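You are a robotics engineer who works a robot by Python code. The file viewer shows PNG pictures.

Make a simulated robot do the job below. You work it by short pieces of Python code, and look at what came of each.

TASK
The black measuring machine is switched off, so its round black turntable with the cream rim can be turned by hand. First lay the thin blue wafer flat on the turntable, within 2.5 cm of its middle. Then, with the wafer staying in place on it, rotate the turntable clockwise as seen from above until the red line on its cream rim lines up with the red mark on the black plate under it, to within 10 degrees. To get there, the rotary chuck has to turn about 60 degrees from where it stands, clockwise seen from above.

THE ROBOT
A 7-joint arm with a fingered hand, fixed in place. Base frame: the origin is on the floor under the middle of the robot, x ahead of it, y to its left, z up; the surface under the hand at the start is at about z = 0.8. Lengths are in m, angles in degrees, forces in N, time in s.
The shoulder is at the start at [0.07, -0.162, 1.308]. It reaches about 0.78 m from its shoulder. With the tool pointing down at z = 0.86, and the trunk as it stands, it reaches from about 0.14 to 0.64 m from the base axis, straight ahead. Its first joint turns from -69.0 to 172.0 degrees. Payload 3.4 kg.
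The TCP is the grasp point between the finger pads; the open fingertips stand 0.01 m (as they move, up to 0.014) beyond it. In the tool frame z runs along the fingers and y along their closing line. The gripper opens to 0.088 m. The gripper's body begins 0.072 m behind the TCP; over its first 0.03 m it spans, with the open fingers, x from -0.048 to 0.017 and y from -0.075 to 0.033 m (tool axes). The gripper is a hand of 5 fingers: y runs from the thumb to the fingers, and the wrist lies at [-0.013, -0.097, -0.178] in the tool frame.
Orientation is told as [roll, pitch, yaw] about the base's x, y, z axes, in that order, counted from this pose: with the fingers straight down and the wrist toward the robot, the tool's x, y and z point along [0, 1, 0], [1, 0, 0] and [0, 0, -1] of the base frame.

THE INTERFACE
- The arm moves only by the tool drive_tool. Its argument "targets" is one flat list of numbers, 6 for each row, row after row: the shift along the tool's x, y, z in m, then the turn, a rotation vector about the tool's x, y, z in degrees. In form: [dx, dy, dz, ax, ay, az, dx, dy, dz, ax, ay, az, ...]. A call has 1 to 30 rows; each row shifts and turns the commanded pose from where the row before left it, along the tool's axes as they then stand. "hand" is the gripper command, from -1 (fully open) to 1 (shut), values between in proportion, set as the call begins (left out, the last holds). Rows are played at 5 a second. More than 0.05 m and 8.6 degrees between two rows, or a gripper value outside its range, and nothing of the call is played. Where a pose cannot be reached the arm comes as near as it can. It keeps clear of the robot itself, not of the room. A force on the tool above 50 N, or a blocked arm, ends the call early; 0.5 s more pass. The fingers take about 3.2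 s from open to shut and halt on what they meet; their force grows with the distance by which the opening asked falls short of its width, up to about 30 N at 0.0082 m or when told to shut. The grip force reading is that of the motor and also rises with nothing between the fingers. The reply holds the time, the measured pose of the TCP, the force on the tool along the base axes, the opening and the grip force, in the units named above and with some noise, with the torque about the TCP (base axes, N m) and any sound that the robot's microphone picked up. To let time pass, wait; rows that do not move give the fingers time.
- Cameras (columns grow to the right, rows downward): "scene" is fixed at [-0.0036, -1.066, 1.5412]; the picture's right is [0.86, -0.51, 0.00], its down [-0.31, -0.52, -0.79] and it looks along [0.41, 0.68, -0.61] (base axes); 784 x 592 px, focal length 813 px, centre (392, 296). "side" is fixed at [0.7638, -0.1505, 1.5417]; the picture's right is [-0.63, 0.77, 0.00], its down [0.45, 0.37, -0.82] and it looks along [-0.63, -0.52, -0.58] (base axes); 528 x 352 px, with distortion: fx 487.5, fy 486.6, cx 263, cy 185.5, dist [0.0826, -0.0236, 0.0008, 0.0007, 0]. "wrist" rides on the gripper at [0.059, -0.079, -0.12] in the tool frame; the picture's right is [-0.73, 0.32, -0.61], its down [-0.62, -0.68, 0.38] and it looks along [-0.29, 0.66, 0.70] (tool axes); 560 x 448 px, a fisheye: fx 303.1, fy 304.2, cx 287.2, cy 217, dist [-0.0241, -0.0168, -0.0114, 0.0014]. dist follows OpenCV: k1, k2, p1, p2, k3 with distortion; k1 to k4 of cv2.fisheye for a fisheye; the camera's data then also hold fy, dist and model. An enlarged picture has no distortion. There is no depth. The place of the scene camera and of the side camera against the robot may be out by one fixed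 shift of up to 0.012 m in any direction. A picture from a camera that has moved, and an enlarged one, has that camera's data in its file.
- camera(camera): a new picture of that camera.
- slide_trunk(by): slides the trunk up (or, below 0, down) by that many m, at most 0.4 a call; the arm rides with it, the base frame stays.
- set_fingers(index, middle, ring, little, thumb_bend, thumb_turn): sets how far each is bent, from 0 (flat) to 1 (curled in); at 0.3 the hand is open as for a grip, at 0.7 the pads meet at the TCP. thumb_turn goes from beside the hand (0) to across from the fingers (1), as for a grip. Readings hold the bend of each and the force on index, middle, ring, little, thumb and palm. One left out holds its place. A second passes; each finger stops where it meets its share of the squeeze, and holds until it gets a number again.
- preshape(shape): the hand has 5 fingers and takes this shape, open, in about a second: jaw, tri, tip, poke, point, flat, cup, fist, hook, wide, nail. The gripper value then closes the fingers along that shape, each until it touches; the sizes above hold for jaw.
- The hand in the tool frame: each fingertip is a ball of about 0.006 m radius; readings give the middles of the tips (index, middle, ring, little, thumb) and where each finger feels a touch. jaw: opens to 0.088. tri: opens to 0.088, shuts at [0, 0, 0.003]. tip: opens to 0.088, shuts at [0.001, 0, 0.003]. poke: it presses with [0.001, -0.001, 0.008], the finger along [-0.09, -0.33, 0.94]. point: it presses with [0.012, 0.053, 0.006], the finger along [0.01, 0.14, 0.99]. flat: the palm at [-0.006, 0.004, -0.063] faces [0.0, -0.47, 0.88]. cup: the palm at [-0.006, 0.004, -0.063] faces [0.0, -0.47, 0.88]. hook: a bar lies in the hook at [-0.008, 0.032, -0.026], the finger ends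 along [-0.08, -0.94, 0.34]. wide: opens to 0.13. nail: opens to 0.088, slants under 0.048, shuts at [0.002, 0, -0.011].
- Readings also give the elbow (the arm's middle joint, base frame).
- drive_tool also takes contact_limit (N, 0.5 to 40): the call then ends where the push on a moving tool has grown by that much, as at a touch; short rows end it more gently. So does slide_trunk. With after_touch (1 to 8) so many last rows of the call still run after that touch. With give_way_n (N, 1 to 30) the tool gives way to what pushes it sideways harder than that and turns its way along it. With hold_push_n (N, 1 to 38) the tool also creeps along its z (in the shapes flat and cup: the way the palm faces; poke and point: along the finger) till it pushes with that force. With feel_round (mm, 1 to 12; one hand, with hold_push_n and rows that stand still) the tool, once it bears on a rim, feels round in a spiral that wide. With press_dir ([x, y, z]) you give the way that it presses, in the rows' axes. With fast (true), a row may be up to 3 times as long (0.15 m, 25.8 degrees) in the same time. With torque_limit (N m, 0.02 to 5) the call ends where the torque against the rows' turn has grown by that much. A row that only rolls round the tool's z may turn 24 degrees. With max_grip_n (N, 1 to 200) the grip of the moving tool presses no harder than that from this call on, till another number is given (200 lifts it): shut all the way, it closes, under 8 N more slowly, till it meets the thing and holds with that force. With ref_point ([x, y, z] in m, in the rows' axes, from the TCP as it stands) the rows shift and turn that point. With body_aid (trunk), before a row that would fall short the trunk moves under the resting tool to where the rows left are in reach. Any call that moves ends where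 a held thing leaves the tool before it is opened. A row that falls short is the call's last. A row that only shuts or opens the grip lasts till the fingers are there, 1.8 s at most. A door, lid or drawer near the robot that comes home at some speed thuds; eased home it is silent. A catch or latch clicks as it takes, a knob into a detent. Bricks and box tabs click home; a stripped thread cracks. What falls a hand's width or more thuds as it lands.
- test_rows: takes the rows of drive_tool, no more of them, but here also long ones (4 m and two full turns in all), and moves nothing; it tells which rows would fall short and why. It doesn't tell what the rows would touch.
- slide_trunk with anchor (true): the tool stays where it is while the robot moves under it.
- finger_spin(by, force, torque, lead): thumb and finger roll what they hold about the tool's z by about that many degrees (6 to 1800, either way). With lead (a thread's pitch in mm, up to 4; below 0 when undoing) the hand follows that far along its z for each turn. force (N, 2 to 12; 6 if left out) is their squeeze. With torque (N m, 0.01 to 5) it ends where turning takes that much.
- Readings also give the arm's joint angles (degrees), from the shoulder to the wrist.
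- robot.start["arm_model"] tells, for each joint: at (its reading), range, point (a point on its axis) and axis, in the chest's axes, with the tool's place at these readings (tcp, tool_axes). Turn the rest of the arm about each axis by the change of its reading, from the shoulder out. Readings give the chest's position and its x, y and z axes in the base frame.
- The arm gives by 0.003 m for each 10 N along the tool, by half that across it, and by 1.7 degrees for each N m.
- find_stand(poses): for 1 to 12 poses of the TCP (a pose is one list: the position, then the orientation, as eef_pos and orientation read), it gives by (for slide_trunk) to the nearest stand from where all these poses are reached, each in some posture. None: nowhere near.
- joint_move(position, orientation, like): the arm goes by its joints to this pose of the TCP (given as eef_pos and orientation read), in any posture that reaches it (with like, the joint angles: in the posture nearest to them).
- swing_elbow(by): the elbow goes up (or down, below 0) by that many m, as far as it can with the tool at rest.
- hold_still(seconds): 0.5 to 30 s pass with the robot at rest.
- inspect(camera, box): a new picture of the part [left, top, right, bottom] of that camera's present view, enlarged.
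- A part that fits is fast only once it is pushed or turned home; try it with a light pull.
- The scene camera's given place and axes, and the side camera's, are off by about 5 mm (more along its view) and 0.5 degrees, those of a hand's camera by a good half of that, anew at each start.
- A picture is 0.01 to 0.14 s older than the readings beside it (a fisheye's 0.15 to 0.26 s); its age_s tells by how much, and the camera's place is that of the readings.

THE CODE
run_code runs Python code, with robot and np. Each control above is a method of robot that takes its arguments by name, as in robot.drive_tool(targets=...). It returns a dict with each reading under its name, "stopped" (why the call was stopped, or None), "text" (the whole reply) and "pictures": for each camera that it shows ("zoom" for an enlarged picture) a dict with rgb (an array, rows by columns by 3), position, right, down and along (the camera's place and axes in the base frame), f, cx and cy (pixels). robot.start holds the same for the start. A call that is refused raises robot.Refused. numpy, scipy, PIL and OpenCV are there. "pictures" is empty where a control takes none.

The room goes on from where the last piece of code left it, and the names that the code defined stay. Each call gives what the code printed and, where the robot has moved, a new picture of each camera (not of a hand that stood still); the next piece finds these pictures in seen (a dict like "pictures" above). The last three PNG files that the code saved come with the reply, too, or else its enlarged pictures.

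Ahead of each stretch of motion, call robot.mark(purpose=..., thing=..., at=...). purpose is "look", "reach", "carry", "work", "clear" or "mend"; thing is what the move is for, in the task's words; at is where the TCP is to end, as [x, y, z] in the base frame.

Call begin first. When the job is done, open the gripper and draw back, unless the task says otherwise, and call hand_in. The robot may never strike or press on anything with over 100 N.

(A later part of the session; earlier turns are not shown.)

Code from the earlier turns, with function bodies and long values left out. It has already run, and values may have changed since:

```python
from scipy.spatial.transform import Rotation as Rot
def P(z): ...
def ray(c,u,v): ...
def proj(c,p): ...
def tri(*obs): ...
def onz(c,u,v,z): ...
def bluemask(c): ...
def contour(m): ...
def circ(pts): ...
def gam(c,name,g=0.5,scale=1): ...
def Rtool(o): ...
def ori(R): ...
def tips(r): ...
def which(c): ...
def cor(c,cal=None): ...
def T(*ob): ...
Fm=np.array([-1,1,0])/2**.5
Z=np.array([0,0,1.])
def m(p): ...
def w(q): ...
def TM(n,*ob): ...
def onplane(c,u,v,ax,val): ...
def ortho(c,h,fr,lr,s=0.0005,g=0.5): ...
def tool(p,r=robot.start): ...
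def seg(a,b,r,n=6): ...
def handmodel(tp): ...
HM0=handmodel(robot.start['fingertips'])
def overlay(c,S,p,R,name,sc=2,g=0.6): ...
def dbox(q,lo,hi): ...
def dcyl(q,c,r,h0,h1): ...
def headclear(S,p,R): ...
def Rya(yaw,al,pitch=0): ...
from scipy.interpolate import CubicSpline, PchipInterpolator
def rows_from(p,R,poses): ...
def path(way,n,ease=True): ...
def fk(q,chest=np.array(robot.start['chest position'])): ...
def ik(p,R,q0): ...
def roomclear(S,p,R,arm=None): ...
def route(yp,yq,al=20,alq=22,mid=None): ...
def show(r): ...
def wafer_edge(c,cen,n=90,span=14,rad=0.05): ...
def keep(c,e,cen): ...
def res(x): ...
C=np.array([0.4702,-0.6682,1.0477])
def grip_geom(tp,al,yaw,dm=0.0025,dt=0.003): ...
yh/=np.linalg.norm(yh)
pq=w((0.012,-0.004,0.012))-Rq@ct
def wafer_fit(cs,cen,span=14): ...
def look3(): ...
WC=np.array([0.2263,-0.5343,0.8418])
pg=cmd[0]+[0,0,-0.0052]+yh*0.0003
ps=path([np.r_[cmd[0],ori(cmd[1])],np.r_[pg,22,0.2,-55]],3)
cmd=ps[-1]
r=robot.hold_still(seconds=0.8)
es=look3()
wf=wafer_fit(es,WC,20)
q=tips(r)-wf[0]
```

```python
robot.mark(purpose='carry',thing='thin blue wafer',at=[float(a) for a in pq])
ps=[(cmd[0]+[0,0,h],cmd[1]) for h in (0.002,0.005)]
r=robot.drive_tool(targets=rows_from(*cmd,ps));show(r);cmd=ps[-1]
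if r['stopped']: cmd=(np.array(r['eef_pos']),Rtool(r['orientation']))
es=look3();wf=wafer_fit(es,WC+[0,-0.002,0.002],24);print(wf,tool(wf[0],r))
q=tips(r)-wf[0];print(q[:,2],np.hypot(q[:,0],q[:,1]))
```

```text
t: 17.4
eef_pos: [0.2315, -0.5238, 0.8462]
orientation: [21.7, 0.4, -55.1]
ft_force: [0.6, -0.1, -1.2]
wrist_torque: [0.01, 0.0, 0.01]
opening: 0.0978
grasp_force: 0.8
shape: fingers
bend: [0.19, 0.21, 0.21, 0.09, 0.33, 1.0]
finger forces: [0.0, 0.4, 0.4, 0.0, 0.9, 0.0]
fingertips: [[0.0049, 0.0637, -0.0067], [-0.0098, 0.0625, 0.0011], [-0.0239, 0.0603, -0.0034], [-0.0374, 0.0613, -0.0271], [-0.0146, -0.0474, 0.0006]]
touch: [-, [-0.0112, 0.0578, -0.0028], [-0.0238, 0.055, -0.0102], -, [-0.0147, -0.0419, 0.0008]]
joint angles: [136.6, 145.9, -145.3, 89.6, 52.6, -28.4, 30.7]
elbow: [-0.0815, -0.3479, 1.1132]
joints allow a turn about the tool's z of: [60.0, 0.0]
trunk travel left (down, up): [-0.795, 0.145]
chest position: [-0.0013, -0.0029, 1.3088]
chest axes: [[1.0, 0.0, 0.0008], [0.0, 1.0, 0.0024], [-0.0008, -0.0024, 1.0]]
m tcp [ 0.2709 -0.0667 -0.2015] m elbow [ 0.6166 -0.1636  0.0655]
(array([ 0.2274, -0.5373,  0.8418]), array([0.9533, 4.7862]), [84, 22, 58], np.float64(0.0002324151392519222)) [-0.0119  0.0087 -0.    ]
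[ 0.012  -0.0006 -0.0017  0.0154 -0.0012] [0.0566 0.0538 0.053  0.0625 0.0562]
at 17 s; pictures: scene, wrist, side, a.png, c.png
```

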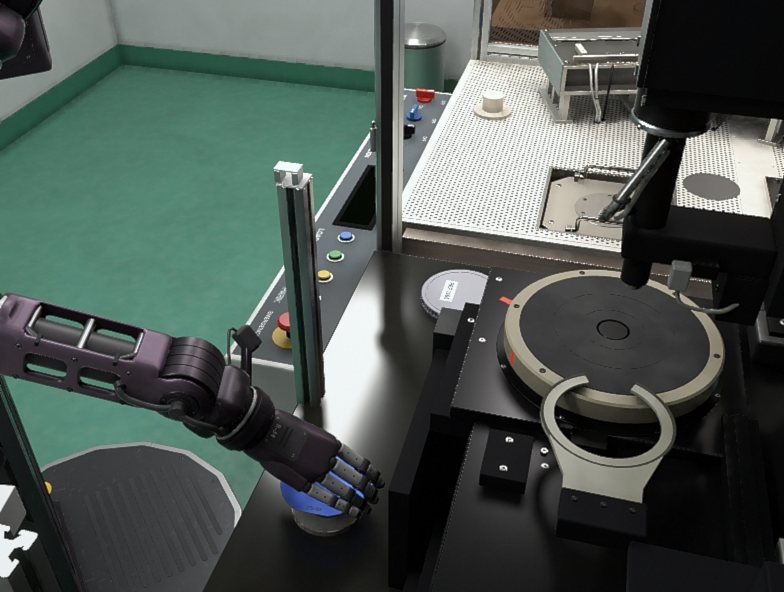

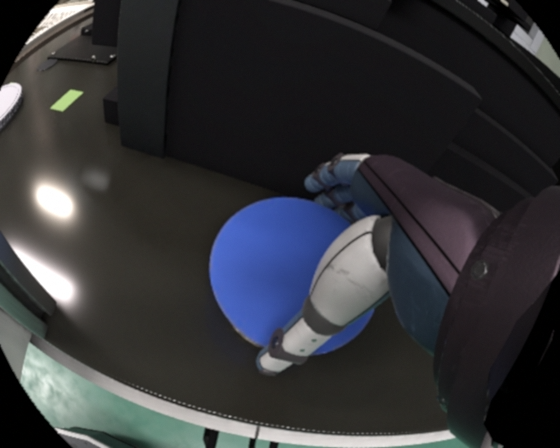

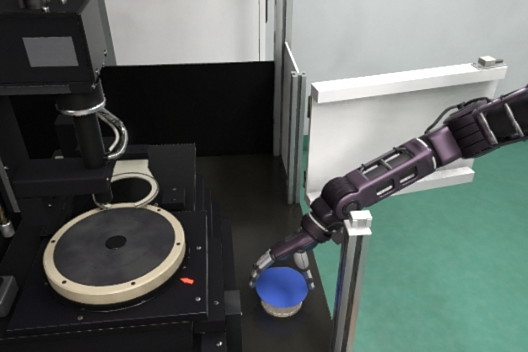

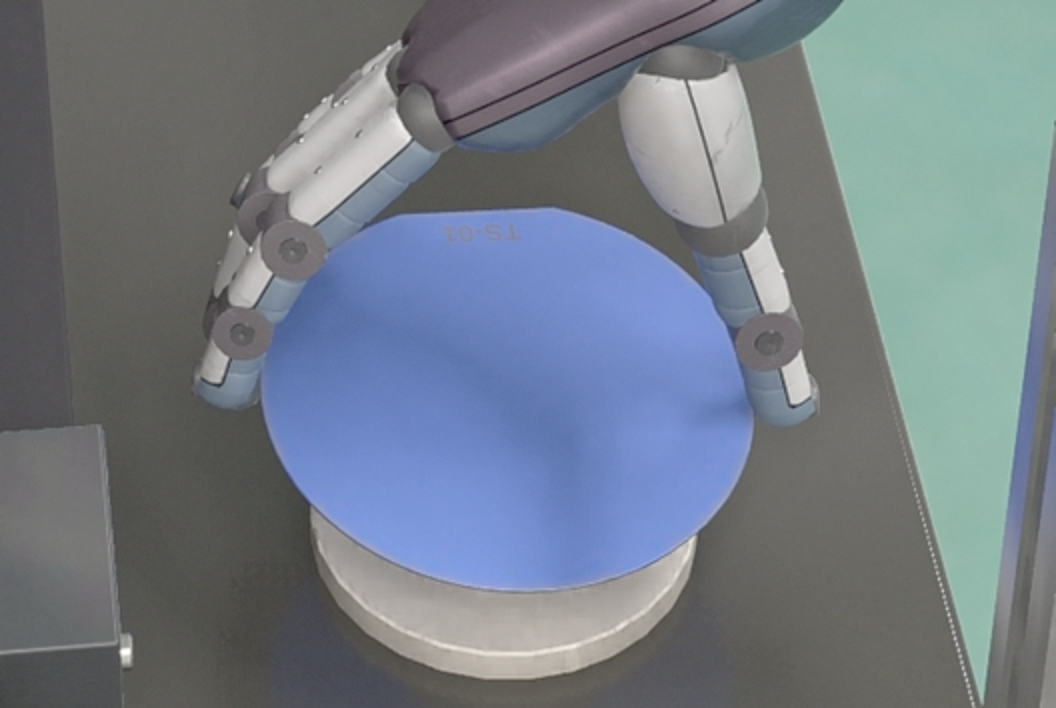

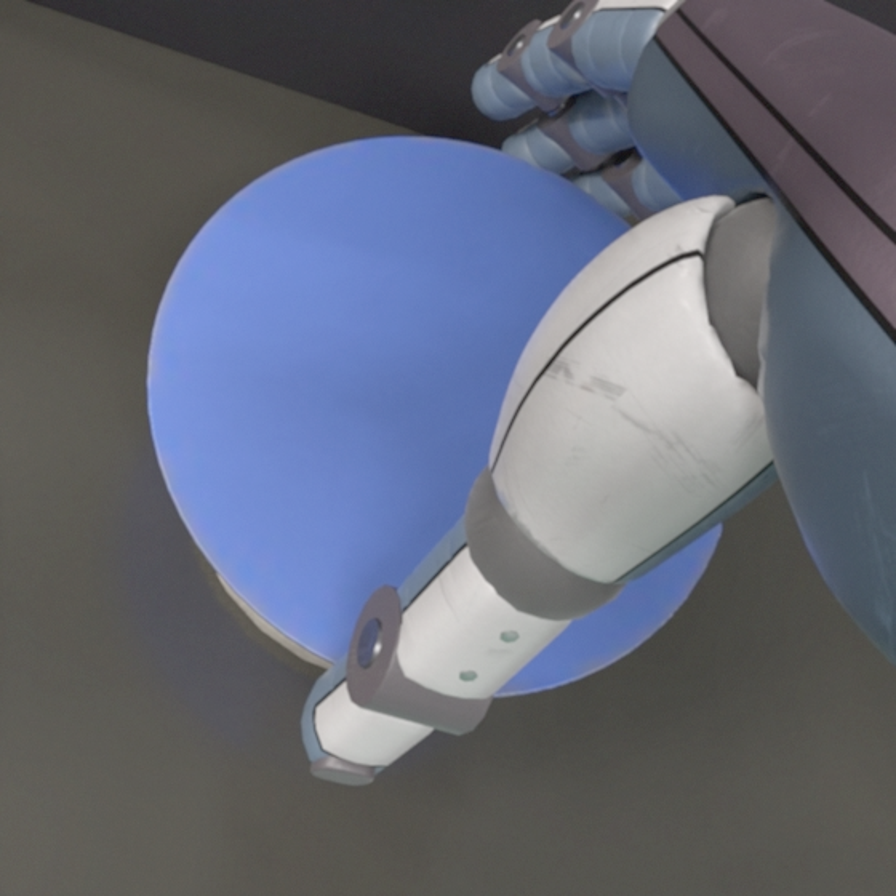

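```python
from scipy.spatial.transform import Slerp
def Rup(beta,az=0):
    # palm up; tool z heads into the machine, turned by az (deg, about +z), pitched down by beta
    b=np.radians(beta);d=Rot.from_euler('z',az,degrees=True).apply(-Fm)
    z=d*np.cos(b)-Z*np.sin(b);y=-Z*np.cos(b)-d*np.sin(b);return np.stack([np.cross(y,z),y,z],1)
def path2(way,n,ease=True):
    Pp=np.array([a for a,b in way]);Rr=Rot.from_matrix(np.array([b for a,b in way]))
    ang=np.r_[0,np.cumsum([(Rr[i].inv()*Rr[i+1]).magnitude()+1e-7 for i in range(len(way)-1)])]
    d=np.r_[0,np.cumsum(np.maximum(np.maximum(np.linalg.norm(np.diff(Pp,axis=0),axis=1),np.degrees(np.diff(ang))*0.002),1e-6))]
    t=np.linspace(0,1,n+1)[1:]
    if ease: t=0.5*t+0.5*(3*t**2-2*t**3)
    s=t*d[-1];pp=PchipInterpolator(d,Pp)(s);aa=np.clip(PchipInterpolator(d,ang)(s),0,ang[-1])
    return list(zip(pp,Slerp(ang,Rr)(aa).as_matrix()))
for az in (0,-15,15):
    print(az,Rot.from_matrix(cmd[1].T@Rup(20,az)).as_rotvec(degrees=True))
tps=np.array([[0.005,0.018,0.005],[-0.009,0.018,0.005],[-0.023,0.018,0.002],[-0.036,0.018,-0.008],[0,-0.018,0.004]])
HMs=handmodel(tps)
import io,contextlib
for az in (0,-15,15,-30):
    Rp=Rup(20,az);d=Rot.from_euler('z',az,degrees=True).apply(-Fm)
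    up=(cmd[0]+[0,0,0.025],cmd[1])
    Rm=Slerp([0,1],Rot.from_matrix([cmd[1],Rp]))(0.5).as_matrix()
    way=[up,(WC-d*0.05+Z*0.05,Rm),(WC-d*0.075+Z*0.008,Rp),(WC-d*0.038,Rp),(WC-d*0.038+Z*0.04,Rup(0,az)),(w((0.29,-0.07,0.03)),Rup(0,az)),(w((0.11,0,0.02)),Rup(5,0)),(w((0.11,0,0.0)),Rup(20,0)),(w((0.12,0,0.03)),Rup(55,0)),(w((0.04,0,0.03)),Rup(55,0))]
    t=robot.test_rows(targets=rows_from(*cmd,way));print(az,t['text'].split('\n')[0])
    q=np.array(r['joint angles'])
    for p,R in way:
        q,e=ik(p,R,q);arm=fk(q)[2]
        print('  ',m(p),q.round(0),round(e,1),sorted(roomclear(HMs,p,R,arm).items(),key=lambda a:a[1])[:2])
```

```text
0 [-17.2587  88.8556 131.1126]
-15 [-31.0271  98.1275 137.1326]
15 [ -4.7361  79.3982 123.9984]
0 would fall short: row 2, 3, 4, 5, 6, 7, 8, 9, 10 (row 2: joint 2, 3 at its end (1 is at the shoulder); short by 0.016 m and 24.0 degrees; no clear posture reaches the last pose from here; it does with the tool turned by [-11.0, -11.0, 0.0] degrees about the base axes; with body_aid the robot looks for a place from which the rows are in reach)
   [ 0.2702 -0.0688 -0.1764] [ 134.  145. -142.   94.   53.  -31.   33.] 0.0 [('wall', 0.066), ('step', 0.086)]
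   [ 0.3171 -0.0778 -0.1559] [ 117.  147. -147.  109.   20.  -29.  150.] 8.2 [('door', 0.115), ('post', 0.117)]
   [ 0.3421 -0.0778 -0.1979] [ 120.  147. -147.   97.   75.  -28.  172.] 65.0 [('post', 0.097), ('door', 0.118)]
   [ 0.3051 -0.0778 -0.2059] [ 129.  147. -147.   91.   70.  -32.  172.] 58.0 [('post', 0.092), ('wall', 0.113)]
   [ 0.3051 -0.0778 -0.1659] [ 120.  147. -147.   98.   73.  -13.  172.] 66.7 [('post', 0.092), ('door', 0.118)]
   [ 0.29 -0.07  0.03] [  62.  124. -118.  139.  164.   52.  121.] 0.1 [('post', 0.082), ('step', 0.147)]
   [ 0.11 -0.    0.02] [-37. 124. -35. 105. 164.  34. 172.] 14.5 [('plate', 0.022), ('post', 0.037)]
   [ 0.11 -0.    0.  ] [-36. 124. -34.  97. 164.  10. 172.] 19.6 [('plate', 0.005), ('step', 0.045)]
   [0.12 0.   0.03] [-44. 126. -23.  65. 164. -55. 172.] 26.2 [('plate', 0.039), ('step', 0.079)]
   [0.04 0.   0.03] [-66. 124.  -3.  37. 164. -66. 172.] 24.9 [('plate', 0.039), ('fork', 0.066)]
-15 would fall short: row 2, 3, 4, 5, 6, 7, 8, 9, 10 (row 2: joint 2, 3 at its end (1 is at the shoulder); short by 0.029 m and 49.0 degrees; no clear posture reaches the last pose from here; it does with the tool turned by [-11.0, -11.0, 0.0] degrees about the base axes; with body_aid the robot looks for a place from which the rows are in reach)
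   [ 0.2702 -0.0688 -0.1764] [ 134.  145. -142.   94.   53.  -31.   33.] 0.0 [('wall', 0.066), ('step', 0.086)]
   [ 0.3154 -0.0648 -0.1559] [ 119.  147. -147.  112.   16.  -36.  159.] 25.9 [('post', 0.104), ('door', 0.116)]
   [ 0.3396 -0.0584 -0.1979] [ 121.  147. -147.   95.   84.  -27.  172.] 102.7 [('post', 0.065), ('door', 0.12)]
   [ 0.3039 -0.0679 -0.2059] [ 131.  147. -147.   87.   79.  -30.  172.] 93.3 [('post', 0.063), ('wall', 0.112)]
   [ 0.3039 -0.0679 -0.1659] [ 121.  147. -147.   96.   80.  -11.  172.] 102.8 [('post', 0.063), ('wall', 0.114)]
   [ 0.29 -0.07  0.03] [-24. 119. -61. 142. 164.  77. 172.] 12.2 [('post', 0.063), ('step', 0.145)]
   [ 0.11 -0.    0.02] [-37. 124. -35. 105. 164.  34. 172.] 14.5 [('plate', 0.022), ('post', 0.036)]
   [ 0.11 -0.    0.  ] [-36. 124. -34.  97. 164.  10. 172.] 19.6 [('plate', 0.005), ('step', 0.045)]
   [0.12 0.   0.03] [-44. 126. -23.  65. 164. -55. 172.] 26.2 [('plate', 0.039), ('step', 0.079)]
   [0.04 0.   0.03] [-66. 124.  -3.  37. 164. -66. 172.] 24.9 [('plate', 0.039), ('fork', 0.066)]
15 would fall short: row 3, 4, 5, 6, 7, 8, 9, 10 (row 3: joint 2, 3 at its end (1 is at the shoulder); short by 0.04 m and 57.0 degrees; no clear posture reaches the last pose from here; it does with the tool turned by [-11.0, -11.0, 0.0] degrees about the base axes; with body_aid the robot looks for a place from which the rows are in reach)
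   [ 0.2702 -0.0688 -0.1764] [ 134.  145. -142.   94.   53.  -31.   33.] 0.0 [('wall', 0.066), ('step', 0.086)]
   [ 0.3154 -0.0907 -0.1559] [ 117.  147. -144.  104.   38.  -26.  127.] 0.1 [('door', 0.114), ('wall', 0.121)]
   [ 0.3396 -0.0972 -0.1979] [ 119.  147. -147.   98.   66.  -29.  172.] 27.9 [('door', 0.117), ('post', 0.122)]
   [ 0.3039 -0.0876 -0.2059] [ 128.  147. -147.   94.   62.  -33.  172.] 23.1 [('post', 0.112), ('wall', 0.112)]
   [ 0.3039 -0.0876 -0.1659] [ 119.  147. -147.   99.   65.  -13.  172.] 35.9 [('post', 0.11), ('wall', 0.116)]
   [ 0.29 -0.07  0.03] [  57.  128. -118.  133.  142.   33.  132.] 0.1 [('post', 0.094), ('step', 0.146)]
   [ 0.11 -0.    0.02] [-37. 124. -35. 105. 164.  34. 172.] 14.5 [('plate', 0.022), ('post', 0.037)]
   [ 0.11 -0.    0.  ] [-36. 124. -34.  97. 164.  10. 172.] 19.6 [('plate', 0.005), ('step', 0.045)]
   [0.12 0.   0.03] [-44. 126. -23.  65. 164. -55. 172.] 26.2 [('plate', 0.039), ('step', 0.079)]
   [0.04 0.   0.03] [-66. 124.  -3.  37. 164. -66. 172.] 24.9 [('plate', 0.039), ('fork', 0.066)]
-30 would fall short: row 3, 4, 5, 6, 7, 8, 9, 10 (row 3: joint 2, 3 at its end (1 is at the shoulder); short by 0.042 m and 73.0 degrees; no clear posture reaches the last pose from here; it does with the tool turned by [-11.0, -11.0, 0.0] degrees about the base axes; with body_aid the robot looks for a place from which the rows are in reach)
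   [ 0.2702 -0.0688 -0.1764] [ 134.  145. -142.   94.   53.  -31.   33.] 0.0 [('wall', 0.066), ('step', 0.086)]
   [ 0.3104 -0.0528 -0.1559] [ 135.  138. -147.  111.   40.  -64.  -27.] 0.0 [('post', 0.049), ('wall', 0.088)]
   [ 0.3321 -0.0403 -0.1979] [ 135.  147. -147.  115.   33.  -70. -115.] 71.7 [('post', 0.027), ('wall', 0.142)]
   [ 0.3001 -0.0588 -0.2059] [ 141.  147. -147.  106.   31.  -68. -120.] 62.1 [('post', 0.027), ('wall', 0.109)]
   [ 0.3001 -0.0588 -0.1659] [ 133.  147. -147.  117.   16.  -63. -110.] 83.1 [('post', 0.03), ('wall', 0.105)]
   [ 0.29 -0.07  0.03] [-24. 117. -43. 141.  15. -81. -14.] 0.4 [('post', 0.033), ('step', 0.14)]
   [ 0.11 -0.    0.02] [-34. 121. -30. 106.   2. -34. -28.] 0.0 [('plate', 0.022), ('post', 0.025)]
   [ 0.11 -0.    0.  ] [-41. 129. -30.  98.  10. -12. -25.] 0.0 [('plate', 0.005), ('step', 0.045)]
   [0.12 0.   0.03] [-51. 138. -34.  68.   7.  52. -11.] 0.0 [('plate', 0.039), ('step', 0.079)]
   [0.04 0.   0.03] [-66. 125.  -0.  38. -21.  65.   1.] 17.5 [('plate', 0.039), ('fork', 0.066)]
at 17 s; pictures: scene, wrist, side
```

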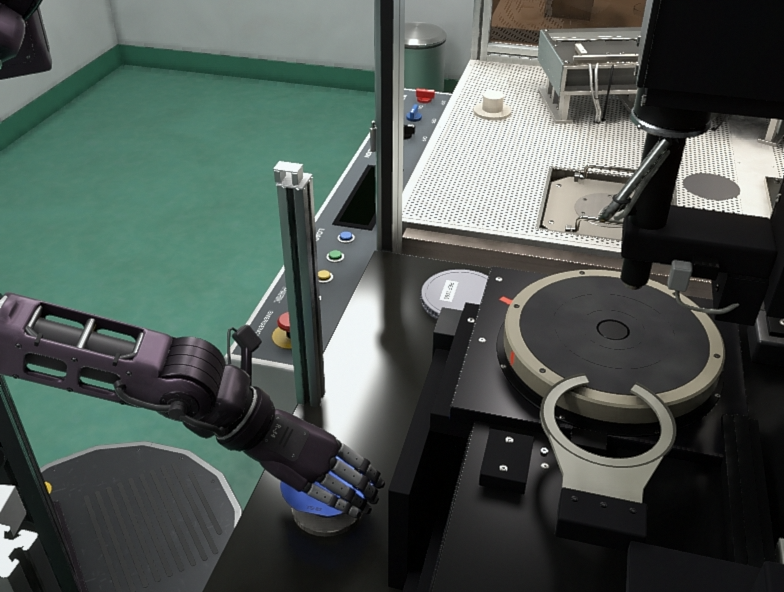

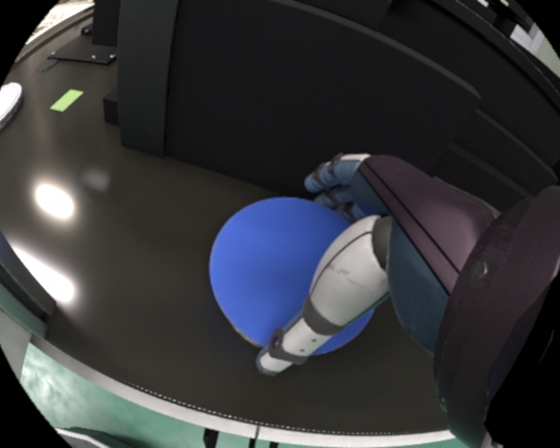

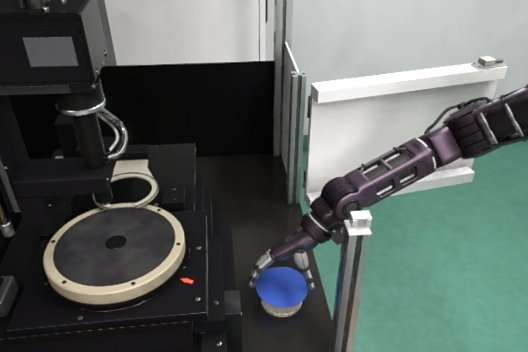

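```python
def Rdn(beta,az=0):
    b=np.radians(beta);d=Rot.from_euler('z',az,degrees=True).apply(-Fm)
    z=d*np.cos(b)-Z*np.sin(b);y=Z*np.cos(b)+d*np.sin(b);return np.stack([np.cross(y,z),y,z],1)
def hd(az): return Rot.from_euler('z',az,degrees=True).apply(-Fm)
def short(t):
    s=t['text'].split('\n')[0];return 'OK' if s.startswith('every') else s[18:].split('; an')[0].split('; no')[0].split('; with')[0].replace('(1 is at the shoulder)','')[:120]
for dz in (0,0.1,0.2):
  for az,azq in ((15,30),(30,30),(30,45),(45,45)):
    Rp=Rup(20,az);d=hd(az);dq=hd(azq)
    Rm=Slerp([0,1],Rot.from_matrix([cmd[1],Rp]))(0.5).as_matrix()
    way=[(cmd[0]+[0,0,0.025],cmd[1]),(WC-d*0.05+Z*0.05,Rm),(WC-d*0.07+Z*0.008,Rp),(WC-d*0.038,Rp),(WC-d*0.038+Z*0.04,Rup(0,az)),(w((0.27,-0.07,0.03)),Rup(0,az)),(C-dq*0.11+Z*0.02,Rup(5,azq)),(C-dq*0.11,Rup(20,azq)),(C-dq*0.13,Rup(40,azq)),(C-dq*0.055,Rup(40,azq))]
    way=[(p+Z*dz,R) for p,R in way]
    print('B2',dz,az,azq,short(robot.test_rows(targets=rows_from(*cmd,way))))
for dz in (0.25,0.35,0.45):
  for az,azq in ((0,0),(20,20),(35,35)):
    Rp=Rdn(5,az);d=hd(az);dq=hd(azq)
    way=[(cmd[0]+[0,0,0.025],cmd[1]),(WC-d*0.08+Z*0.03,Rdn(45,az)),(WC-d*0.07,Rp),(WC-d*0.038,Rp)]
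    way=[(p+Z*dz,R) for p,R in way]+[(p+Z*(dz-0.23),R) for p,R in [(C-dq*0.11+Z*0.02,Rdn(0,azq)),(C-dq*0.11,Rdn(5,azq)),(C-dq*0.14,Rdn(60,azq)),(C-dq*0.055,Rdn(60,azq))]]
    print('B1',dz,az,azq,short(robot.test_rows(targets=rows_from(*cmd,way))))
```

```text
B2 0 15 30 row 3, 4, 5, 6, 7 (row 3: joint 2, 3 at its end ; short by 0.038 m and 57.0 degrees
B2 0 30 30 row 3, 4, 5 (row 3: joint 2, 3 at its end ; short by 0.006 m and 6.0 degrees
B2 0 30 45 row 3, 4, 5 (row 3: joint 2, 3 at its end ; short by 0.006 m and 6.0 degrees
B2 0 45 45 OK
B2 0.1 15 30 row 3, 4, 5, 6, 7, 10 (row 3: joint 2, 7 at its end ; short by 0.022 m and 34.0 degrees
B2 0.1 30 30 OK
B2 0.1 30 45 OK
B2 0.1 45 45 OK
B2 0.2 15 30 row 3, 4, 5, 6, 7 (row 3: joint 2, 7 at its end ; short by 0.024 m and 38.0 degrees
B2 0.2 30 30 row 6 (row 6: joint 2 at its end ; short by 0.105 m and 0.0 degrees
B2 0.2 30 45 row 6, 10 (row 6: joint 2 at its end ; short by 0.105 m and 0.0 degrees; the last pose is in reach with the trunk moved 
B2 0.2 45 45 row 10 (row 10: joint 5, 6 at its end ; short by 0.019 m and 0.0 degrees; the last pose is in reach with the trunk moved
B1 0.25 0 0 row 2, 3, 4, 5, 6, 7 (row 2: joint 2, 4 at its end ; short by 0.018 m and 11.0 degrees
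B1 0.25 20 20 row 2, 3, 4, 5, 6, 7 (row 2: joint 2 at its end ; short by 0.044 m and 29.0 degrees
B1 0.25 35 35 row 2, 3, 4, 5, 6, 7 (row 2: joint 2 at its end ; short by 0.046 m and 33.0 degrees
B1 0.35 0 0 row 2, 3, 4, 5, 6 (row 2: joint 2, 4, 6 at its end ; short by 0.036 m and 23.0 degrees
B1 0.35 20 20 row 2, 3, 4, 5, 6, 7 (row 2: joint 2, 6 at its end ; short by 0.04 m and 26.0 degrees
B1 0.35 35 35 row 2, 3, 4, 5, 6, 7 (row 2: joint 2, 6 at its end ; short by 0.037 m and 27.0 degrees
B1 0.45 0 0 row 2, 3, 4, 5 (row 2: joint 2, 4 at its end ; short by 0.018 m and 11.0 degrees
B1 0.45 20 20 row 3, 4, 5, 6, 7 (row 3: joint 2, 6 at its end ; short by 0.025 m and 31.0 degrees
B1 0.45 35 35 row 3, 4, 5 (row 3: joint 2, 6 at its end ; short by 0.016 m and 20.0 degrees
at 17 s; pictures: scene, wrist, side
```

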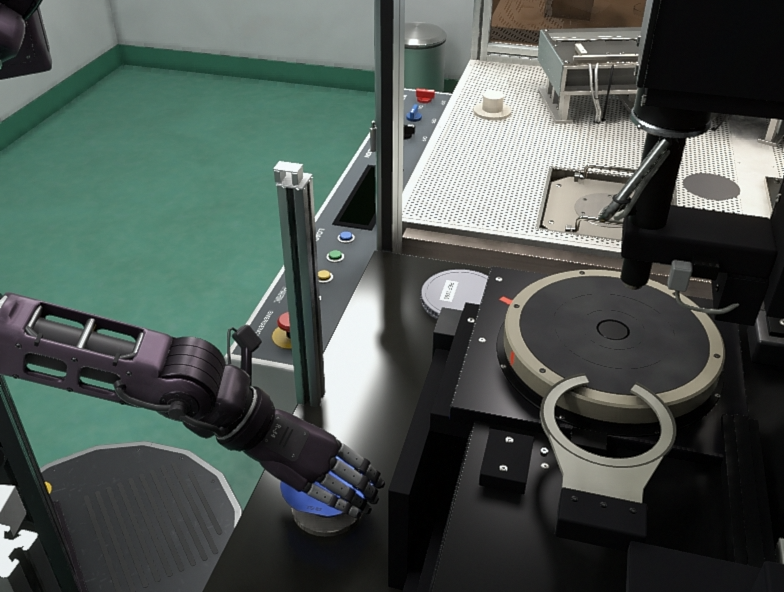

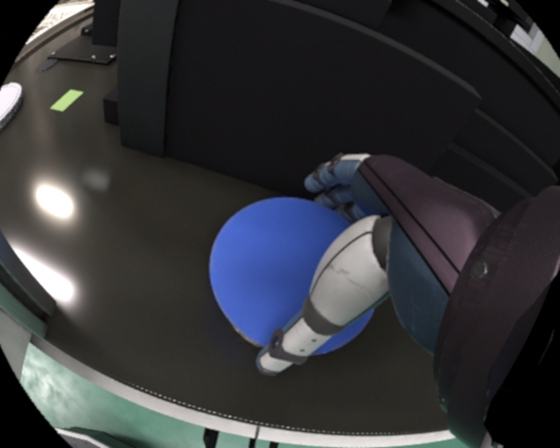

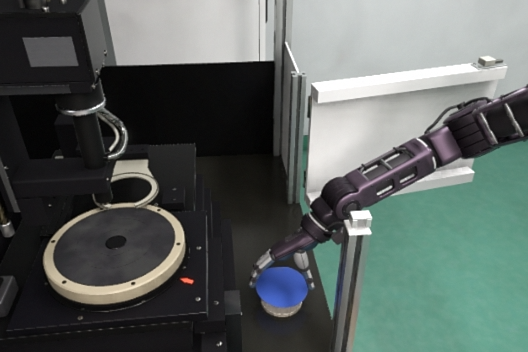

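```python
def pol(rr,a,h): return w((rr*np.cos(np.radians(a)),rr*np.sin(np.radians(a)),h))
for az,azq,be in ((40,20,20),(45,20,20),(45,10,20),(45,20,15),(50,20,15),(45,25,20),(45,0,20)):
    Rp=Rup(be,az);d=hd(az);dq=hd(azq)
    Rm=Slerp([0,1],Rot.from_matrix([cmd[1],Rp]))(0.5).as_matrix()
    way=[(cmd[0]+[0,0,0.025],cmd[1]),(WC-d*0.05+Z*0.05,Rm),(WC-d*0.07+Z*0.008,Rp),(WC-d*0.038,Rp),(WC-d*0.038+Z*0.04,Rup(0,az)),(w((0.27,-0.08,0.03)),Rup(0,az)),(C-dq*0.11+Z*0.02,Rup(5,azq)),(C-dq*0.11,Rup(20,azq)),(C-dq*0.13,Rup(45,azq)),(C-dq*0.055,Rup(45,azq)),(pol(0.09,-45,0),Rup(50,azq+15)),(pol(0.09,-15,0),Rup(50,azq+5)),(pol(0.09,15,0),Rup(50,azq))]
    print('B2',az,azq,be,short(robot.test_rows(targets=rows_from(*cmd,way))))
    if (az,azq,be)==(45,20,20):
        q=np.array(r['joint angles'])
        for p,R in path2([cmd]+way,40,False):
            q,e=ik(p,R,q);arm=fk(q)[2]
            print('  ',m(p),q.round(0),round(e,1),sorted(roomclear(HMs,p,R,arm).items(),key=lambda a:a[1])[:2])
```

```text
B2 40 20 20 OK
B2 45 20 20 OK
   [ 0.2702 -0.0688 -0.1763] [ 134.  145. -142.   94.   53.  -31.   33.] 0.0 [('wall', 0.066), ('step', 0.086)]
   [ 0.2731 -0.073  -0.1687] [ 133.  146. -140.   95.   54.  -34.   36.] 0.0 [('wall', 0.068), ('step', 0.088)]
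   [ 0.28   -0.083  -0.1629] [ 132.  147. -137.   95.   57.  -37.   44.] 0.0 [('wall', 0.075), ('step', 0.097)]
   [ 0.2888 -0.0954 -0.1589] [ 129.  147. -135.   95.   62.  -39.   56.] 0.0 [('wall', 0.086), ('step', 0.111)]
   [ 0.2972 -0.1067 -0.1566] [ 127.  147. -134.   93.   67.  -41.   68.] 0.0 [('wall', 0.099), ('step', 0.124)]
   [ 0.303  -0.1136 -0.1559] [ 125.  147. -134.   92.   72.  -42.   78.] 0.0 [('wall', 0.108), ('door', 0.123)]
   [ 0.3071 -0.1178 -0.16  ] [ 125.  147. -134.   90.   77.  -43.   88.] 0.0 [('wall', 0.114), ('door', 0.122)]
   [ 0.311  -0.1216 -0.1689] [ 125.  147. -136.   88.   83.  -43.   98.] 0.0 [('door', 0.117), ('wall', 0.121)]
   [ 0.3141 -0.1247 -0.1801] [ 126.  147. -137.   84.   89.  -43.  106.] 0.0 [('door', 0.111), ('wall', 0.128)]
   [ 0.3161 -0.1267 -0.1911] [ 127.  147. -139.   81.   94.  -43.  111.] 0.0 [('door', 0.108), ('wall', 0.128)]
   [ 0.3152 -0.1258 -0.1994] [ 128.  147. -140.   79.   95.  -43.  112.] 0.0 [('door', 0.108), ('wall', 0.126)]
   [ 0.2944 -0.105  -0.2058] [ 132.  145. -144.   79.   92.  -41.  117.] 0.0 [('wall', 0.105), ('step', 0.127)]
   [ 0.294  -0.1047 -0.1874] [ 132.  147. -143.   75.  114.  -40.   95.] 0.0 [('wall', 0.107), ('door', 0.109)]
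   [ 0.294  -0.1046 -0.1576] [ 128.  147. -142.   76.  131.  -40.   83.] 0.0 [('door', 0.099), ('wall', 0.105)]
   [ 0.2932 -0.1038 -0.1283] [ 122.  146. -140.   83.  131.  -37.   87.] 0.0 [('door', 0.099), ('wall', 0.105)]
   [ 0.2915 -0.102  -0.0959] [ 116.  145. -136.   89.  131.  -35.   92.] 0.0 [('door', 0.101), ('wall', 0.103)]
   [ 0.289  -0.0994 -0.0628] [ 110.  144. -132.   95.  132.  -33.   97.] 0.0 [('wall', 0.102), ('door', 0.102)]
   [ 0.2858 -0.0961 -0.0315] [ 105.  143. -128.  100.  132.  -32.  101.] 0.0 [('door', 0.103), ('wall', 0.107)]
   [ 0.282  -0.0922 -0.0043] [ 100.  142. -123.  104.  133.  -31.  105.] 0.0 [('door', 0.109), ('wall', 0.118)]
   [ 0.2776 -0.0877  0.0164] [  96.  141. -120.  106.  133.  -30.  108.] 0.0 [('door', 0.116), ('post', 0.124)]
   [ 0.2728 -0.0828  0.0282] [  94.  140. -118.  107.  133.  -29.  110.] 0.0 [('post', 0.12), ('door', 0.123)]
   [ 0.2658 -0.0774  0.03  ] [  94.  139. -118.  108.  133.  -28.  112.] 0.0 [('post', 0.115), ('step', 0.126)]
   [ 0.2457 -0.0703  0.0296] [  93.  135. -118.  106.  133.  -25.  115.] 0.0 [('plate', 0.108), ('step', 0.11)]
   [ 0.2154 -0.0622  0.0289] [  90.  129. -117.  104.  133.  -20.  119.] 0.0 [('plate', 0.08), ('step', 0.09)]
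   [ 0.1805 -0.054   0.0278] [  86.  121. -116.  100.  134.  -14.  125.] 0.0 [('plate', 0.051), ('step', 0.075)]
   [ 0.1466 -0.0465  0.0262] [  77.  114. -111.   97.  135.   -8.  133.] 0.0 [('plate', 0.032), ('step', 0.068)]
   [ 0.1194 -0.0409  0.024 ] [ 57. 108. -98.  95. 140.  -1. 139.] 0.0 [('plate', 0.027), ('fork', 0.062)]
   [ 0.1046 -0.0379  0.0212] [ 29. 106. -77.  94. 154.   7. 136.] 0.0 [('plate', 0.022), ('fork', 0.051)]
   [ 0.1034 -0.0376  0.0082] [ -1. 109. -54.  93. 163.   4. 138.] 0.0 [('plate', 0.013), ('fork', 0.052)]
   [ 0.1059 -0.0386  0.    ] [-24. 116. -39.  86. 164. -12. 148.] 0.0 [('plate', 0.005), ('step', 0.045)]
   [ 0.119  -0.0433  0.    ] [-34. 122. -34.  78. 164. -31. 154.] 0.0 [('plate', 0.007), ('step', 0.047)]
   [ 0.1177 -0.0421  0.    ] [-38. 123. -32.  75. 164. -36. 155.] 0.0 [('plate', 0.007), ('step', 0.047)]
   [ 0.09   -0.0286  0.    ] [-47. 122. -22.  66. 164. -41. 156.] 0.0 [('plate', 0.007), ('step', 0.047)]
   [ 0.0595 -0.0178  0.    ] [-59. 121. -10.  52. 164. -49. 156.] 0.0 [('plate', 0.007), ('fork', 0.046)]
   [ 0.0518 -0.0297  0.    ] [-65. 119.  -5.  44. 164. -54. 152.] 0.0 [('plate', 0.007), ('fork', 0.031)]
   [ 0.0623 -0.0605  0.    ] [-66. 115.  -0.  39. 159. -61. 139.] 2.0 [('plate', 0.008), ('fork', 0.01)]
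   [ 0.0696 -0.0545  0.    ] [-63. 116.  -3.  42. 158. -60. 143.] 0.0 [('plate', 0.008), ('fork', 0.019)]
   [ 0.0854 -0.027   0.    ] [-53. 119. -12.  56. 157. -52. 154.] 0.0 [('plate', 0.008), ('step', 0.048)]
   [ 0.0902 -0.0033  0.    ] [-52. 123. -14.  61. 158. -49. 161.] 0.0 [('plate', 0.008), ('step', 0.048)]
   [0.0869 0.0233 0.    ] [-55. 126. -12.  61. 159. -49. 165.] 0.0 [('plate', 0.008), ('step', 0.048)]
B2 45 10 20 row 13 (row 13: joint 5, 7 at its end ; short by 0.005 m and 1.0 degrees
B2 45 20 15 OK
B2 50 20 15 OK
B2 45 25 20 row 11 (row 11: joint 1 at its end ; short by 0.007 m and 3.0 degrees
B2 45 0 20 row 7, 8, 9, 10, 12, 13 (row 7: joint 5, 7 at its end ; short by 0.017 m and 4.0 degrees
at 17 s; pictures: scene, wrist, side
```

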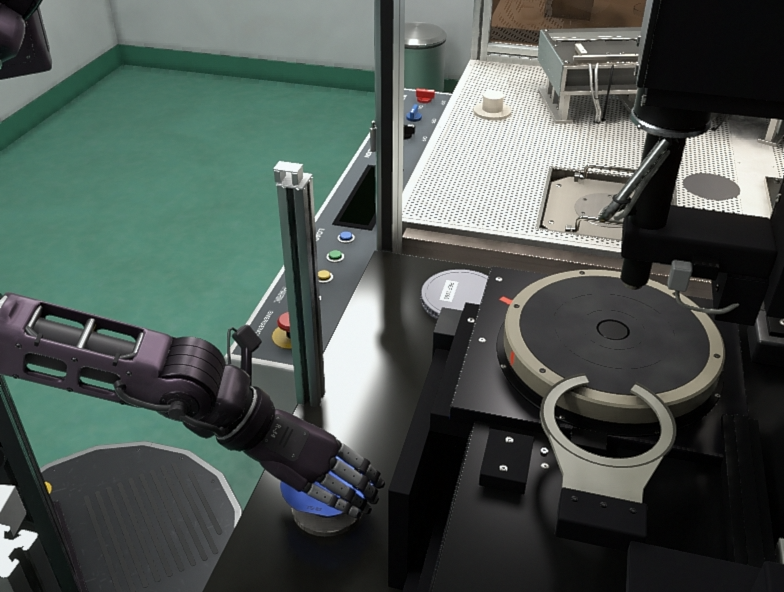

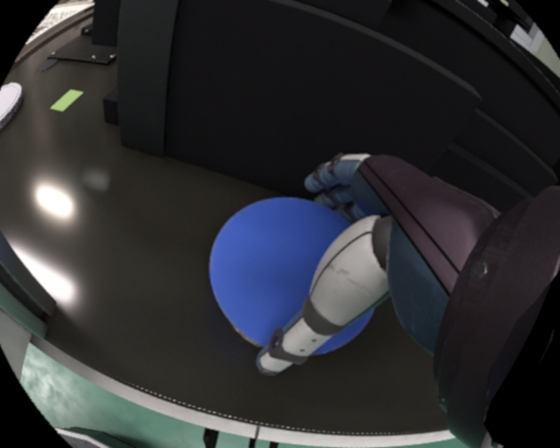

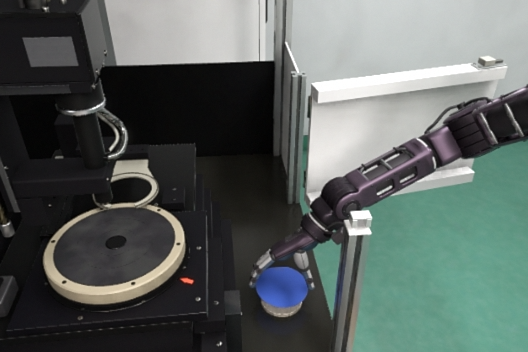

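```python
robot.mark(purpose='mend',thing='thin blue wafer',at=[float(a) for a in WC-hd(45)*0.038])
ps=[(cmd[0]+[0,0,h],cmd[1]) for h in (-0.002,-0.003,-0.003,-0.003,-0.003,-0.003)]
r=robot.drive_tool(targets=rows_from(*cmd,ps),hand=-1);show(r);cmd=ps[-1]
if r['stopped']: cmd=(np.array(r['eef_pos']),Rtool(r['orientation']))
es=look3();wf=wafer_fit(es,WC+[0,-0.002,0.0],24);print(wf,tool(wf[0],r))
q=tips(r)-wf[0];print(q[:,2],np.hypot(q[:,0],q[:,1]))
```

```text
t: 18.8
eef_pos: [0.2308, -0.5238, 0.8429]
orientation: [21.7, 0.4, -55.1]
ft_force: [-0.4, 0.5, 0.3]
mean force: [0.26, -0.01, 0.16]
wrist_torque: [0.02, -0.03, 0.0]
opening: 0.13
grasp_force: 0.0
shape: wide
bend: [0.13, 0.15, 0.11, 0.0, 0.0, 1.0]
finger forces: [0.1, 0.0, 0.0, 0.1, 0.0, 0.0]
fingertips: [[0.0051, 0.0699, -0.0124], [-0.01, 0.0711, -0.0121], [-0.023, 0.0723, -0.014], [-0.0386, 0.0659, -0.0332], [0.0004, -0.0711, -0.0126]]
joint angles: [136.8, 146.0, -145.7, 89.1, 52.7, -28.0, 30.4]
elbow: [-0.0819, -0.3496, 1.1123]
joints allow a turn about the tool's z of: [60.0, 0.0]
trunk travel left (down, up): [-0.795, 0.145]
chest position: [-0.0014, -0.0029, 1.3088]
chest axes: [[1.0, 0.0, 0.0009], [0.0, 1.0, 0.0024], [-0.0009, -0.0024, 1.0]]
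m tcp [ 0.2714 -0.0672 -0.2048] m elbow [ 0.6157 -0.1651  0.0646]
(array([ 0.2277, -0.5366,  0.8408]), array([ 0.131, -0.378]), [71, 31, 52], np.float64(0.00017079225530966524)) [-0.0099  0.0087 -0.0018]
[0.015  0.0091 0.0061 0.0182 0.0144] [0.0621 0.0626 0.0658 0.0689 0.0799]
at 19 s; pictures: scene, wrist, side, a.png, c.png
```

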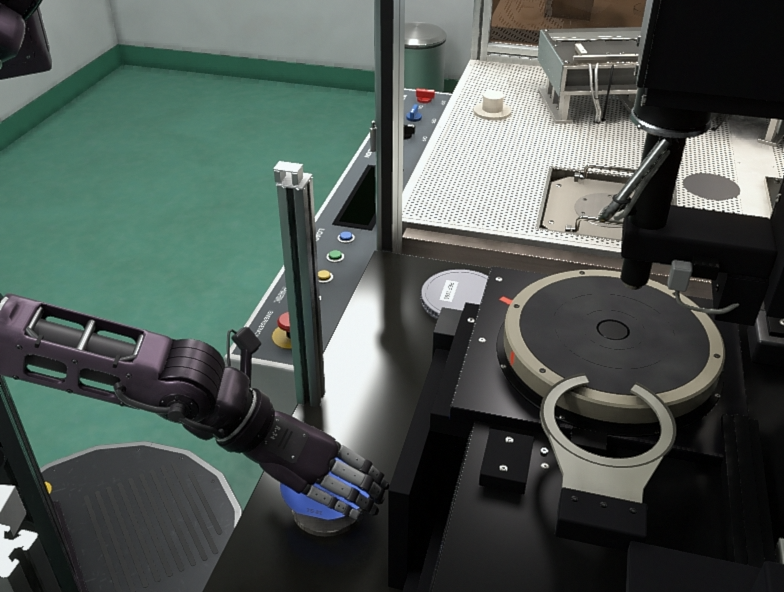

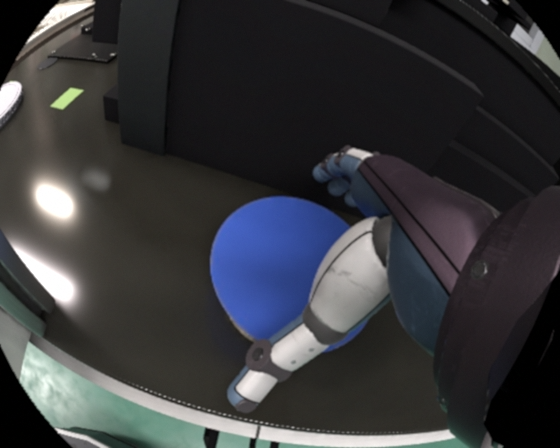

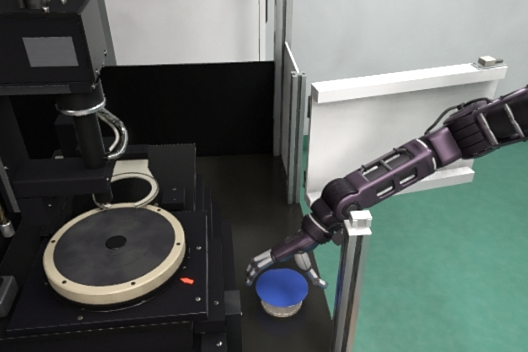

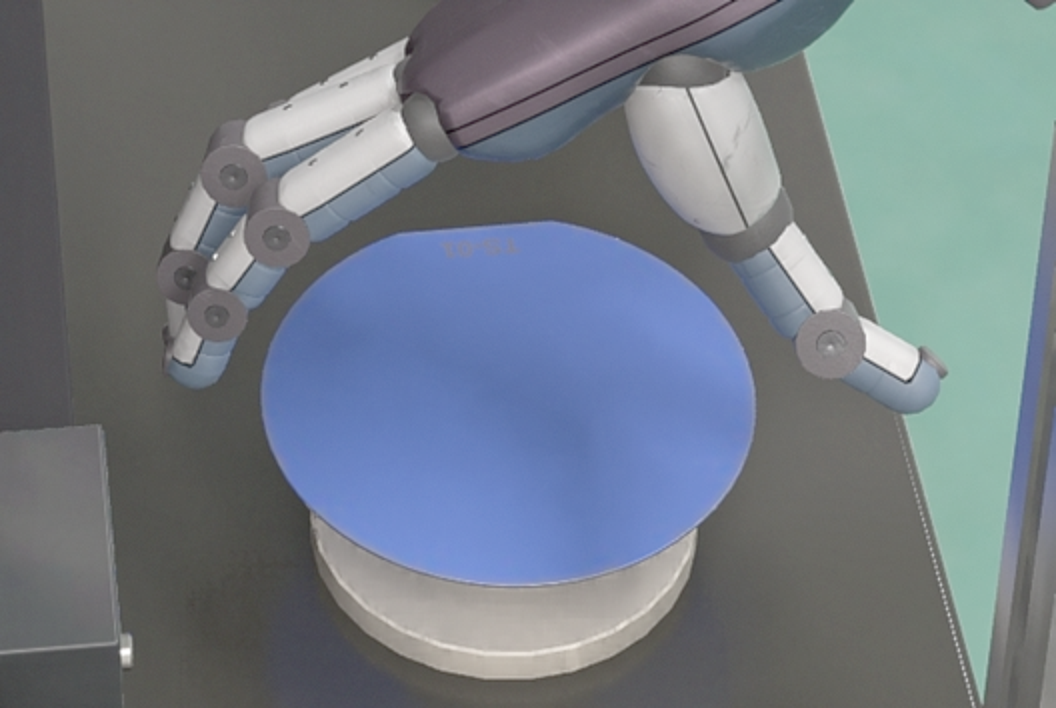

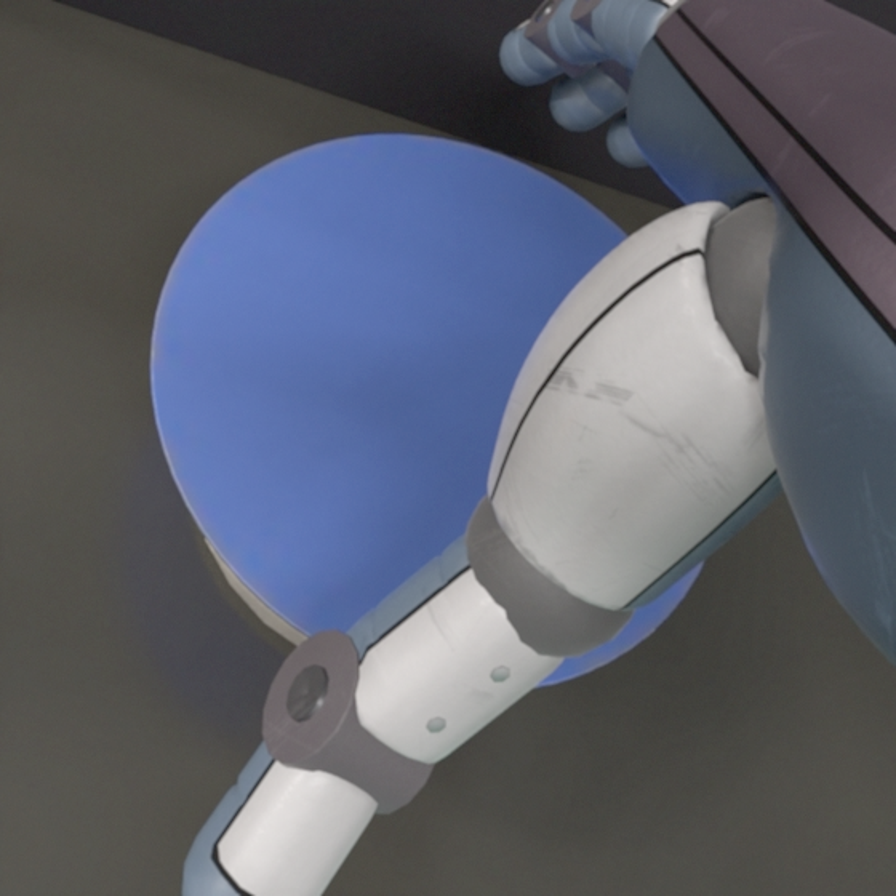

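```python
WC=np.array([0.2279,-0.5365,0.8416])
def standclear(S,p,R):
    q=p+S[:,:3]@R.T;rr=S[:,3];mq=m(q)
    return {'wafer':(dcyl(q,WC,0.05,0.8395,0.842)-rr).min(),'base':(dcyl(q,WC,0.04,0.79,0.81)-rr).min(),'table':(dbox(mq,(-1,-1,-1),(0.36,1,0.8-C[2]))-rr).min()}
AZ=45;d=hd(AZ);Rp=Rup(17,AZ)
Rm=Slerp([0,1],Rot.from_matrix([cmd[1],Rp]))([0.06,0.3,0.8]).as_matrix()
wayA=[cmd,(cmd[0]+[-0.004,0,0.025],Rm[0]),(WC-d*0.03+[0,0.008,0.052],Rm[1])]
wayB=[wayA[-1],(WC-d*0.075+Z*0.04,Rm[2]),(WC-d*0.08+Z*0.02,Rp)]
pa,pb=path2(wayA,9),path2(wayB,18)
HMW=handmodel(r['fingertips'])
print([round(min({**standclear(HMW,*x),**roomclear(HMW,*x)}.values()),3) for x in pa])
print([round(min({**standclear(HM0,*x),**roomclear(HM0,*x)}.values()),3) for x in pb])
rest=[(WC-d*0.038,Rp),(WC-d*0.038+Z*0.04,Rup(0,AZ)),(w((0.27,-0.08,0.03)),Rup(0,AZ))]
t=robot.test_rows(targets=rows_from(*cmd,pa+pb+rest));print(short(t))
print(np.linalg.norm(np.array(rows_from(*cmd,pa+pb)).reshape(-1,6)[:,3:],axis=1).max())
if short(t)=='OK':
    r=robot.drive_tool(targets=rows_from(*cmd,pa));cmd=pa[-1];print(r['stopped'])
    r=robot.preshape(shape='tri');show(r)
```

```text
[np.float64(0.014), np.float64(0.019), np.float64(0.023), np.float64(0.025), np.float64(0.027), np.float64(0.029), np.float64(0.029), np.float64(0.029), np.float64(0.029)]
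[np.float64(0.014), np.float64(0.014), np.float64(0.015), np.float64(0.014), np.float64(0.015), np.float64(0.017), np.float64(0.02), np.float64(0.023), np.float64(0.025), np.float64(0.028), np.float64(0.027), np.float64(0.025), np.float64(0.023), np.float64(0.019), np.float64(0.016), np.float64(0.012), np.float64(0.008), np.float64(0.006)]
OK
6.036345804880542
None
t: 22.0
eef_pos: [0.1988, -0.5273, 0.8946]
orientation: [36.7, 20.9, -80.0]
ft_force: [0.5, -0.6, -1.2]
wrist_torque: [-0.02, -0.02, 0.0]
opening: 0.0876
grasp_force: 0.1
shape: tri
bend: [0.29, 0.3, 0.93, 0.91, 0.3, 0.97]
finger forces: [0.1, 0.0, 0.0, 0.1, 0.0, 0.1]
fingertips: [[0.0071, 0.0509, 0.0015], [-0.0075, 0.0515, 0.0028], [-0.0209, -0.0052, -0.0442], [-0.0315, -0.0075, -0.0459], [-0.0004, -0.0512, 0.0009]]
joint angles: [120.0, 140.5, -139.9, 95.8, 65.4, -29.8, 67.5]
elbow: [-0.1152, -0.3697, 1.1769]
trunk travel left (down, up): [-0.795, 0.145]
chest position: [-0.0016, -0.003, 1.3093]
chest axes: [[1.0, 0.0, 0.001], [0.0, 1.0, 0.0024], [-0.001, -0.0024, 1.0]]
m tcp [ 0.2915 -0.0923 -0.1531] m elbow [ 0.625  -0.2029  0.1292]
at 22 s; pictures: scene, wrist, side
```

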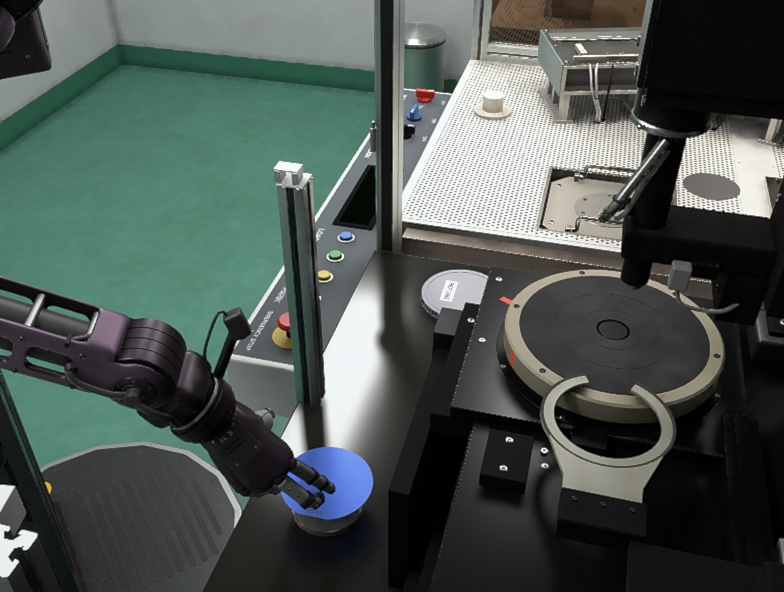

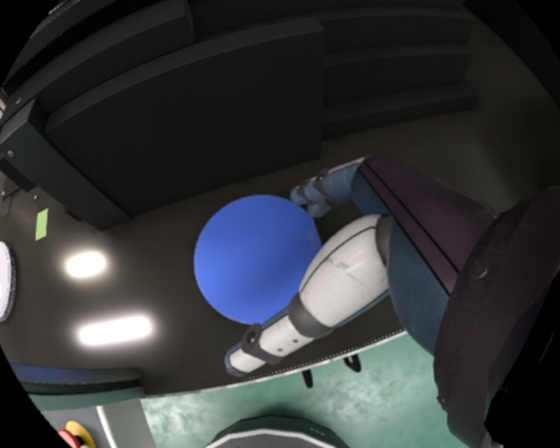

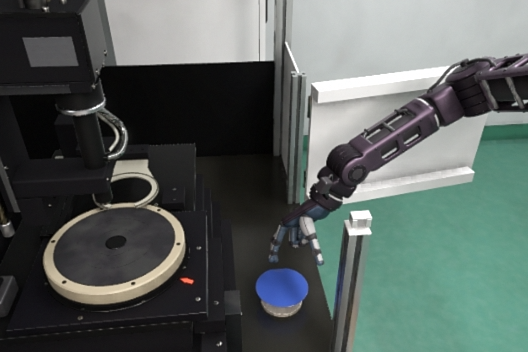

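```python
wayB=[cmd,(WC-d*0.072+Z*0.035,Rm[2]),(WC-d*0.074+Z*0.009,Rp)]
pb=path2(wayB,18)
r=robot.drive_tool(targets=rows_from(*cmd,pb),hand=0.59);cmd=pb[-1];show(r)
print(tips(r)-WC)
f1=P(robot.inspect(camera='side',box=[245,205,375,325]));f2=P(robot.inspect(camera='scene',box=[150,420,390,592]));f3=P(robot.inspect(camera='wrist',box=[150,130,400,380]))
gam(f1,'a.png',0.55,2);gam(f2,'b.png',0.5,1.4);gam(f3,'c.png',0.6,1.6)
```

```text
t: 25.9
eef_pos: [0.1553, -0.5349, 0.8498]
orientation: [0.2, 72.8, -179.5]
ft_force: [0.7, -0.2, 0.1]
wrist_torque: [0.02, 0.01, -0.02]
opening: 0.0165
grasp_force: 0.0
shape: tri
bend: [0.62, 0.62, 0.95, 0.96, 0.62, 1.0]
finger forces: [0.0, 0.1, 0.1, 0.0, 0.0, 0.0]
fingertips: [[0.0064, 0.015, 0.0044], [-0.0078, 0.0148, 0.0033], [-0.0208, -0.0055, -0.0469], [-0.0298, -0.0072, -0.0522], [0.0003, -0.0157, 0.0029]]
joint angles: [126.1, 146.5, -141.7, 78.7, 103.5, -39.7, 105.6]
elbow: [-0.1158, -0.3482, 1.1459]
joints allow a turn about the tool's z of: [40.0, -10.0]
trunk travel left (down, up): [-0.795, 0.145]
chest position: [-0.0005, -0.0024, 1.309]
chest axes: [[1.0, 0.0, 0.0011], [0.0, 1.0, 0.0025], [-0.0011, -0.0025, 1.0]]
m tcp [ 0.3169 -0.1284 -0.1979] m elbow [ 0.6406 -0.1881  0.0982]
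[[-0.0728 -0.0048 -0.0074]
 [-0.0739  0.0094 -0.0069]
 [-0.1159  0.0222  0.0273]
 [-0.1205  0.0312  0.0305]
 [-0.0652  0.0014  0.0223]]
at 26 s; pictures: scene, wrist, side, a.png, b.png, c.png
```

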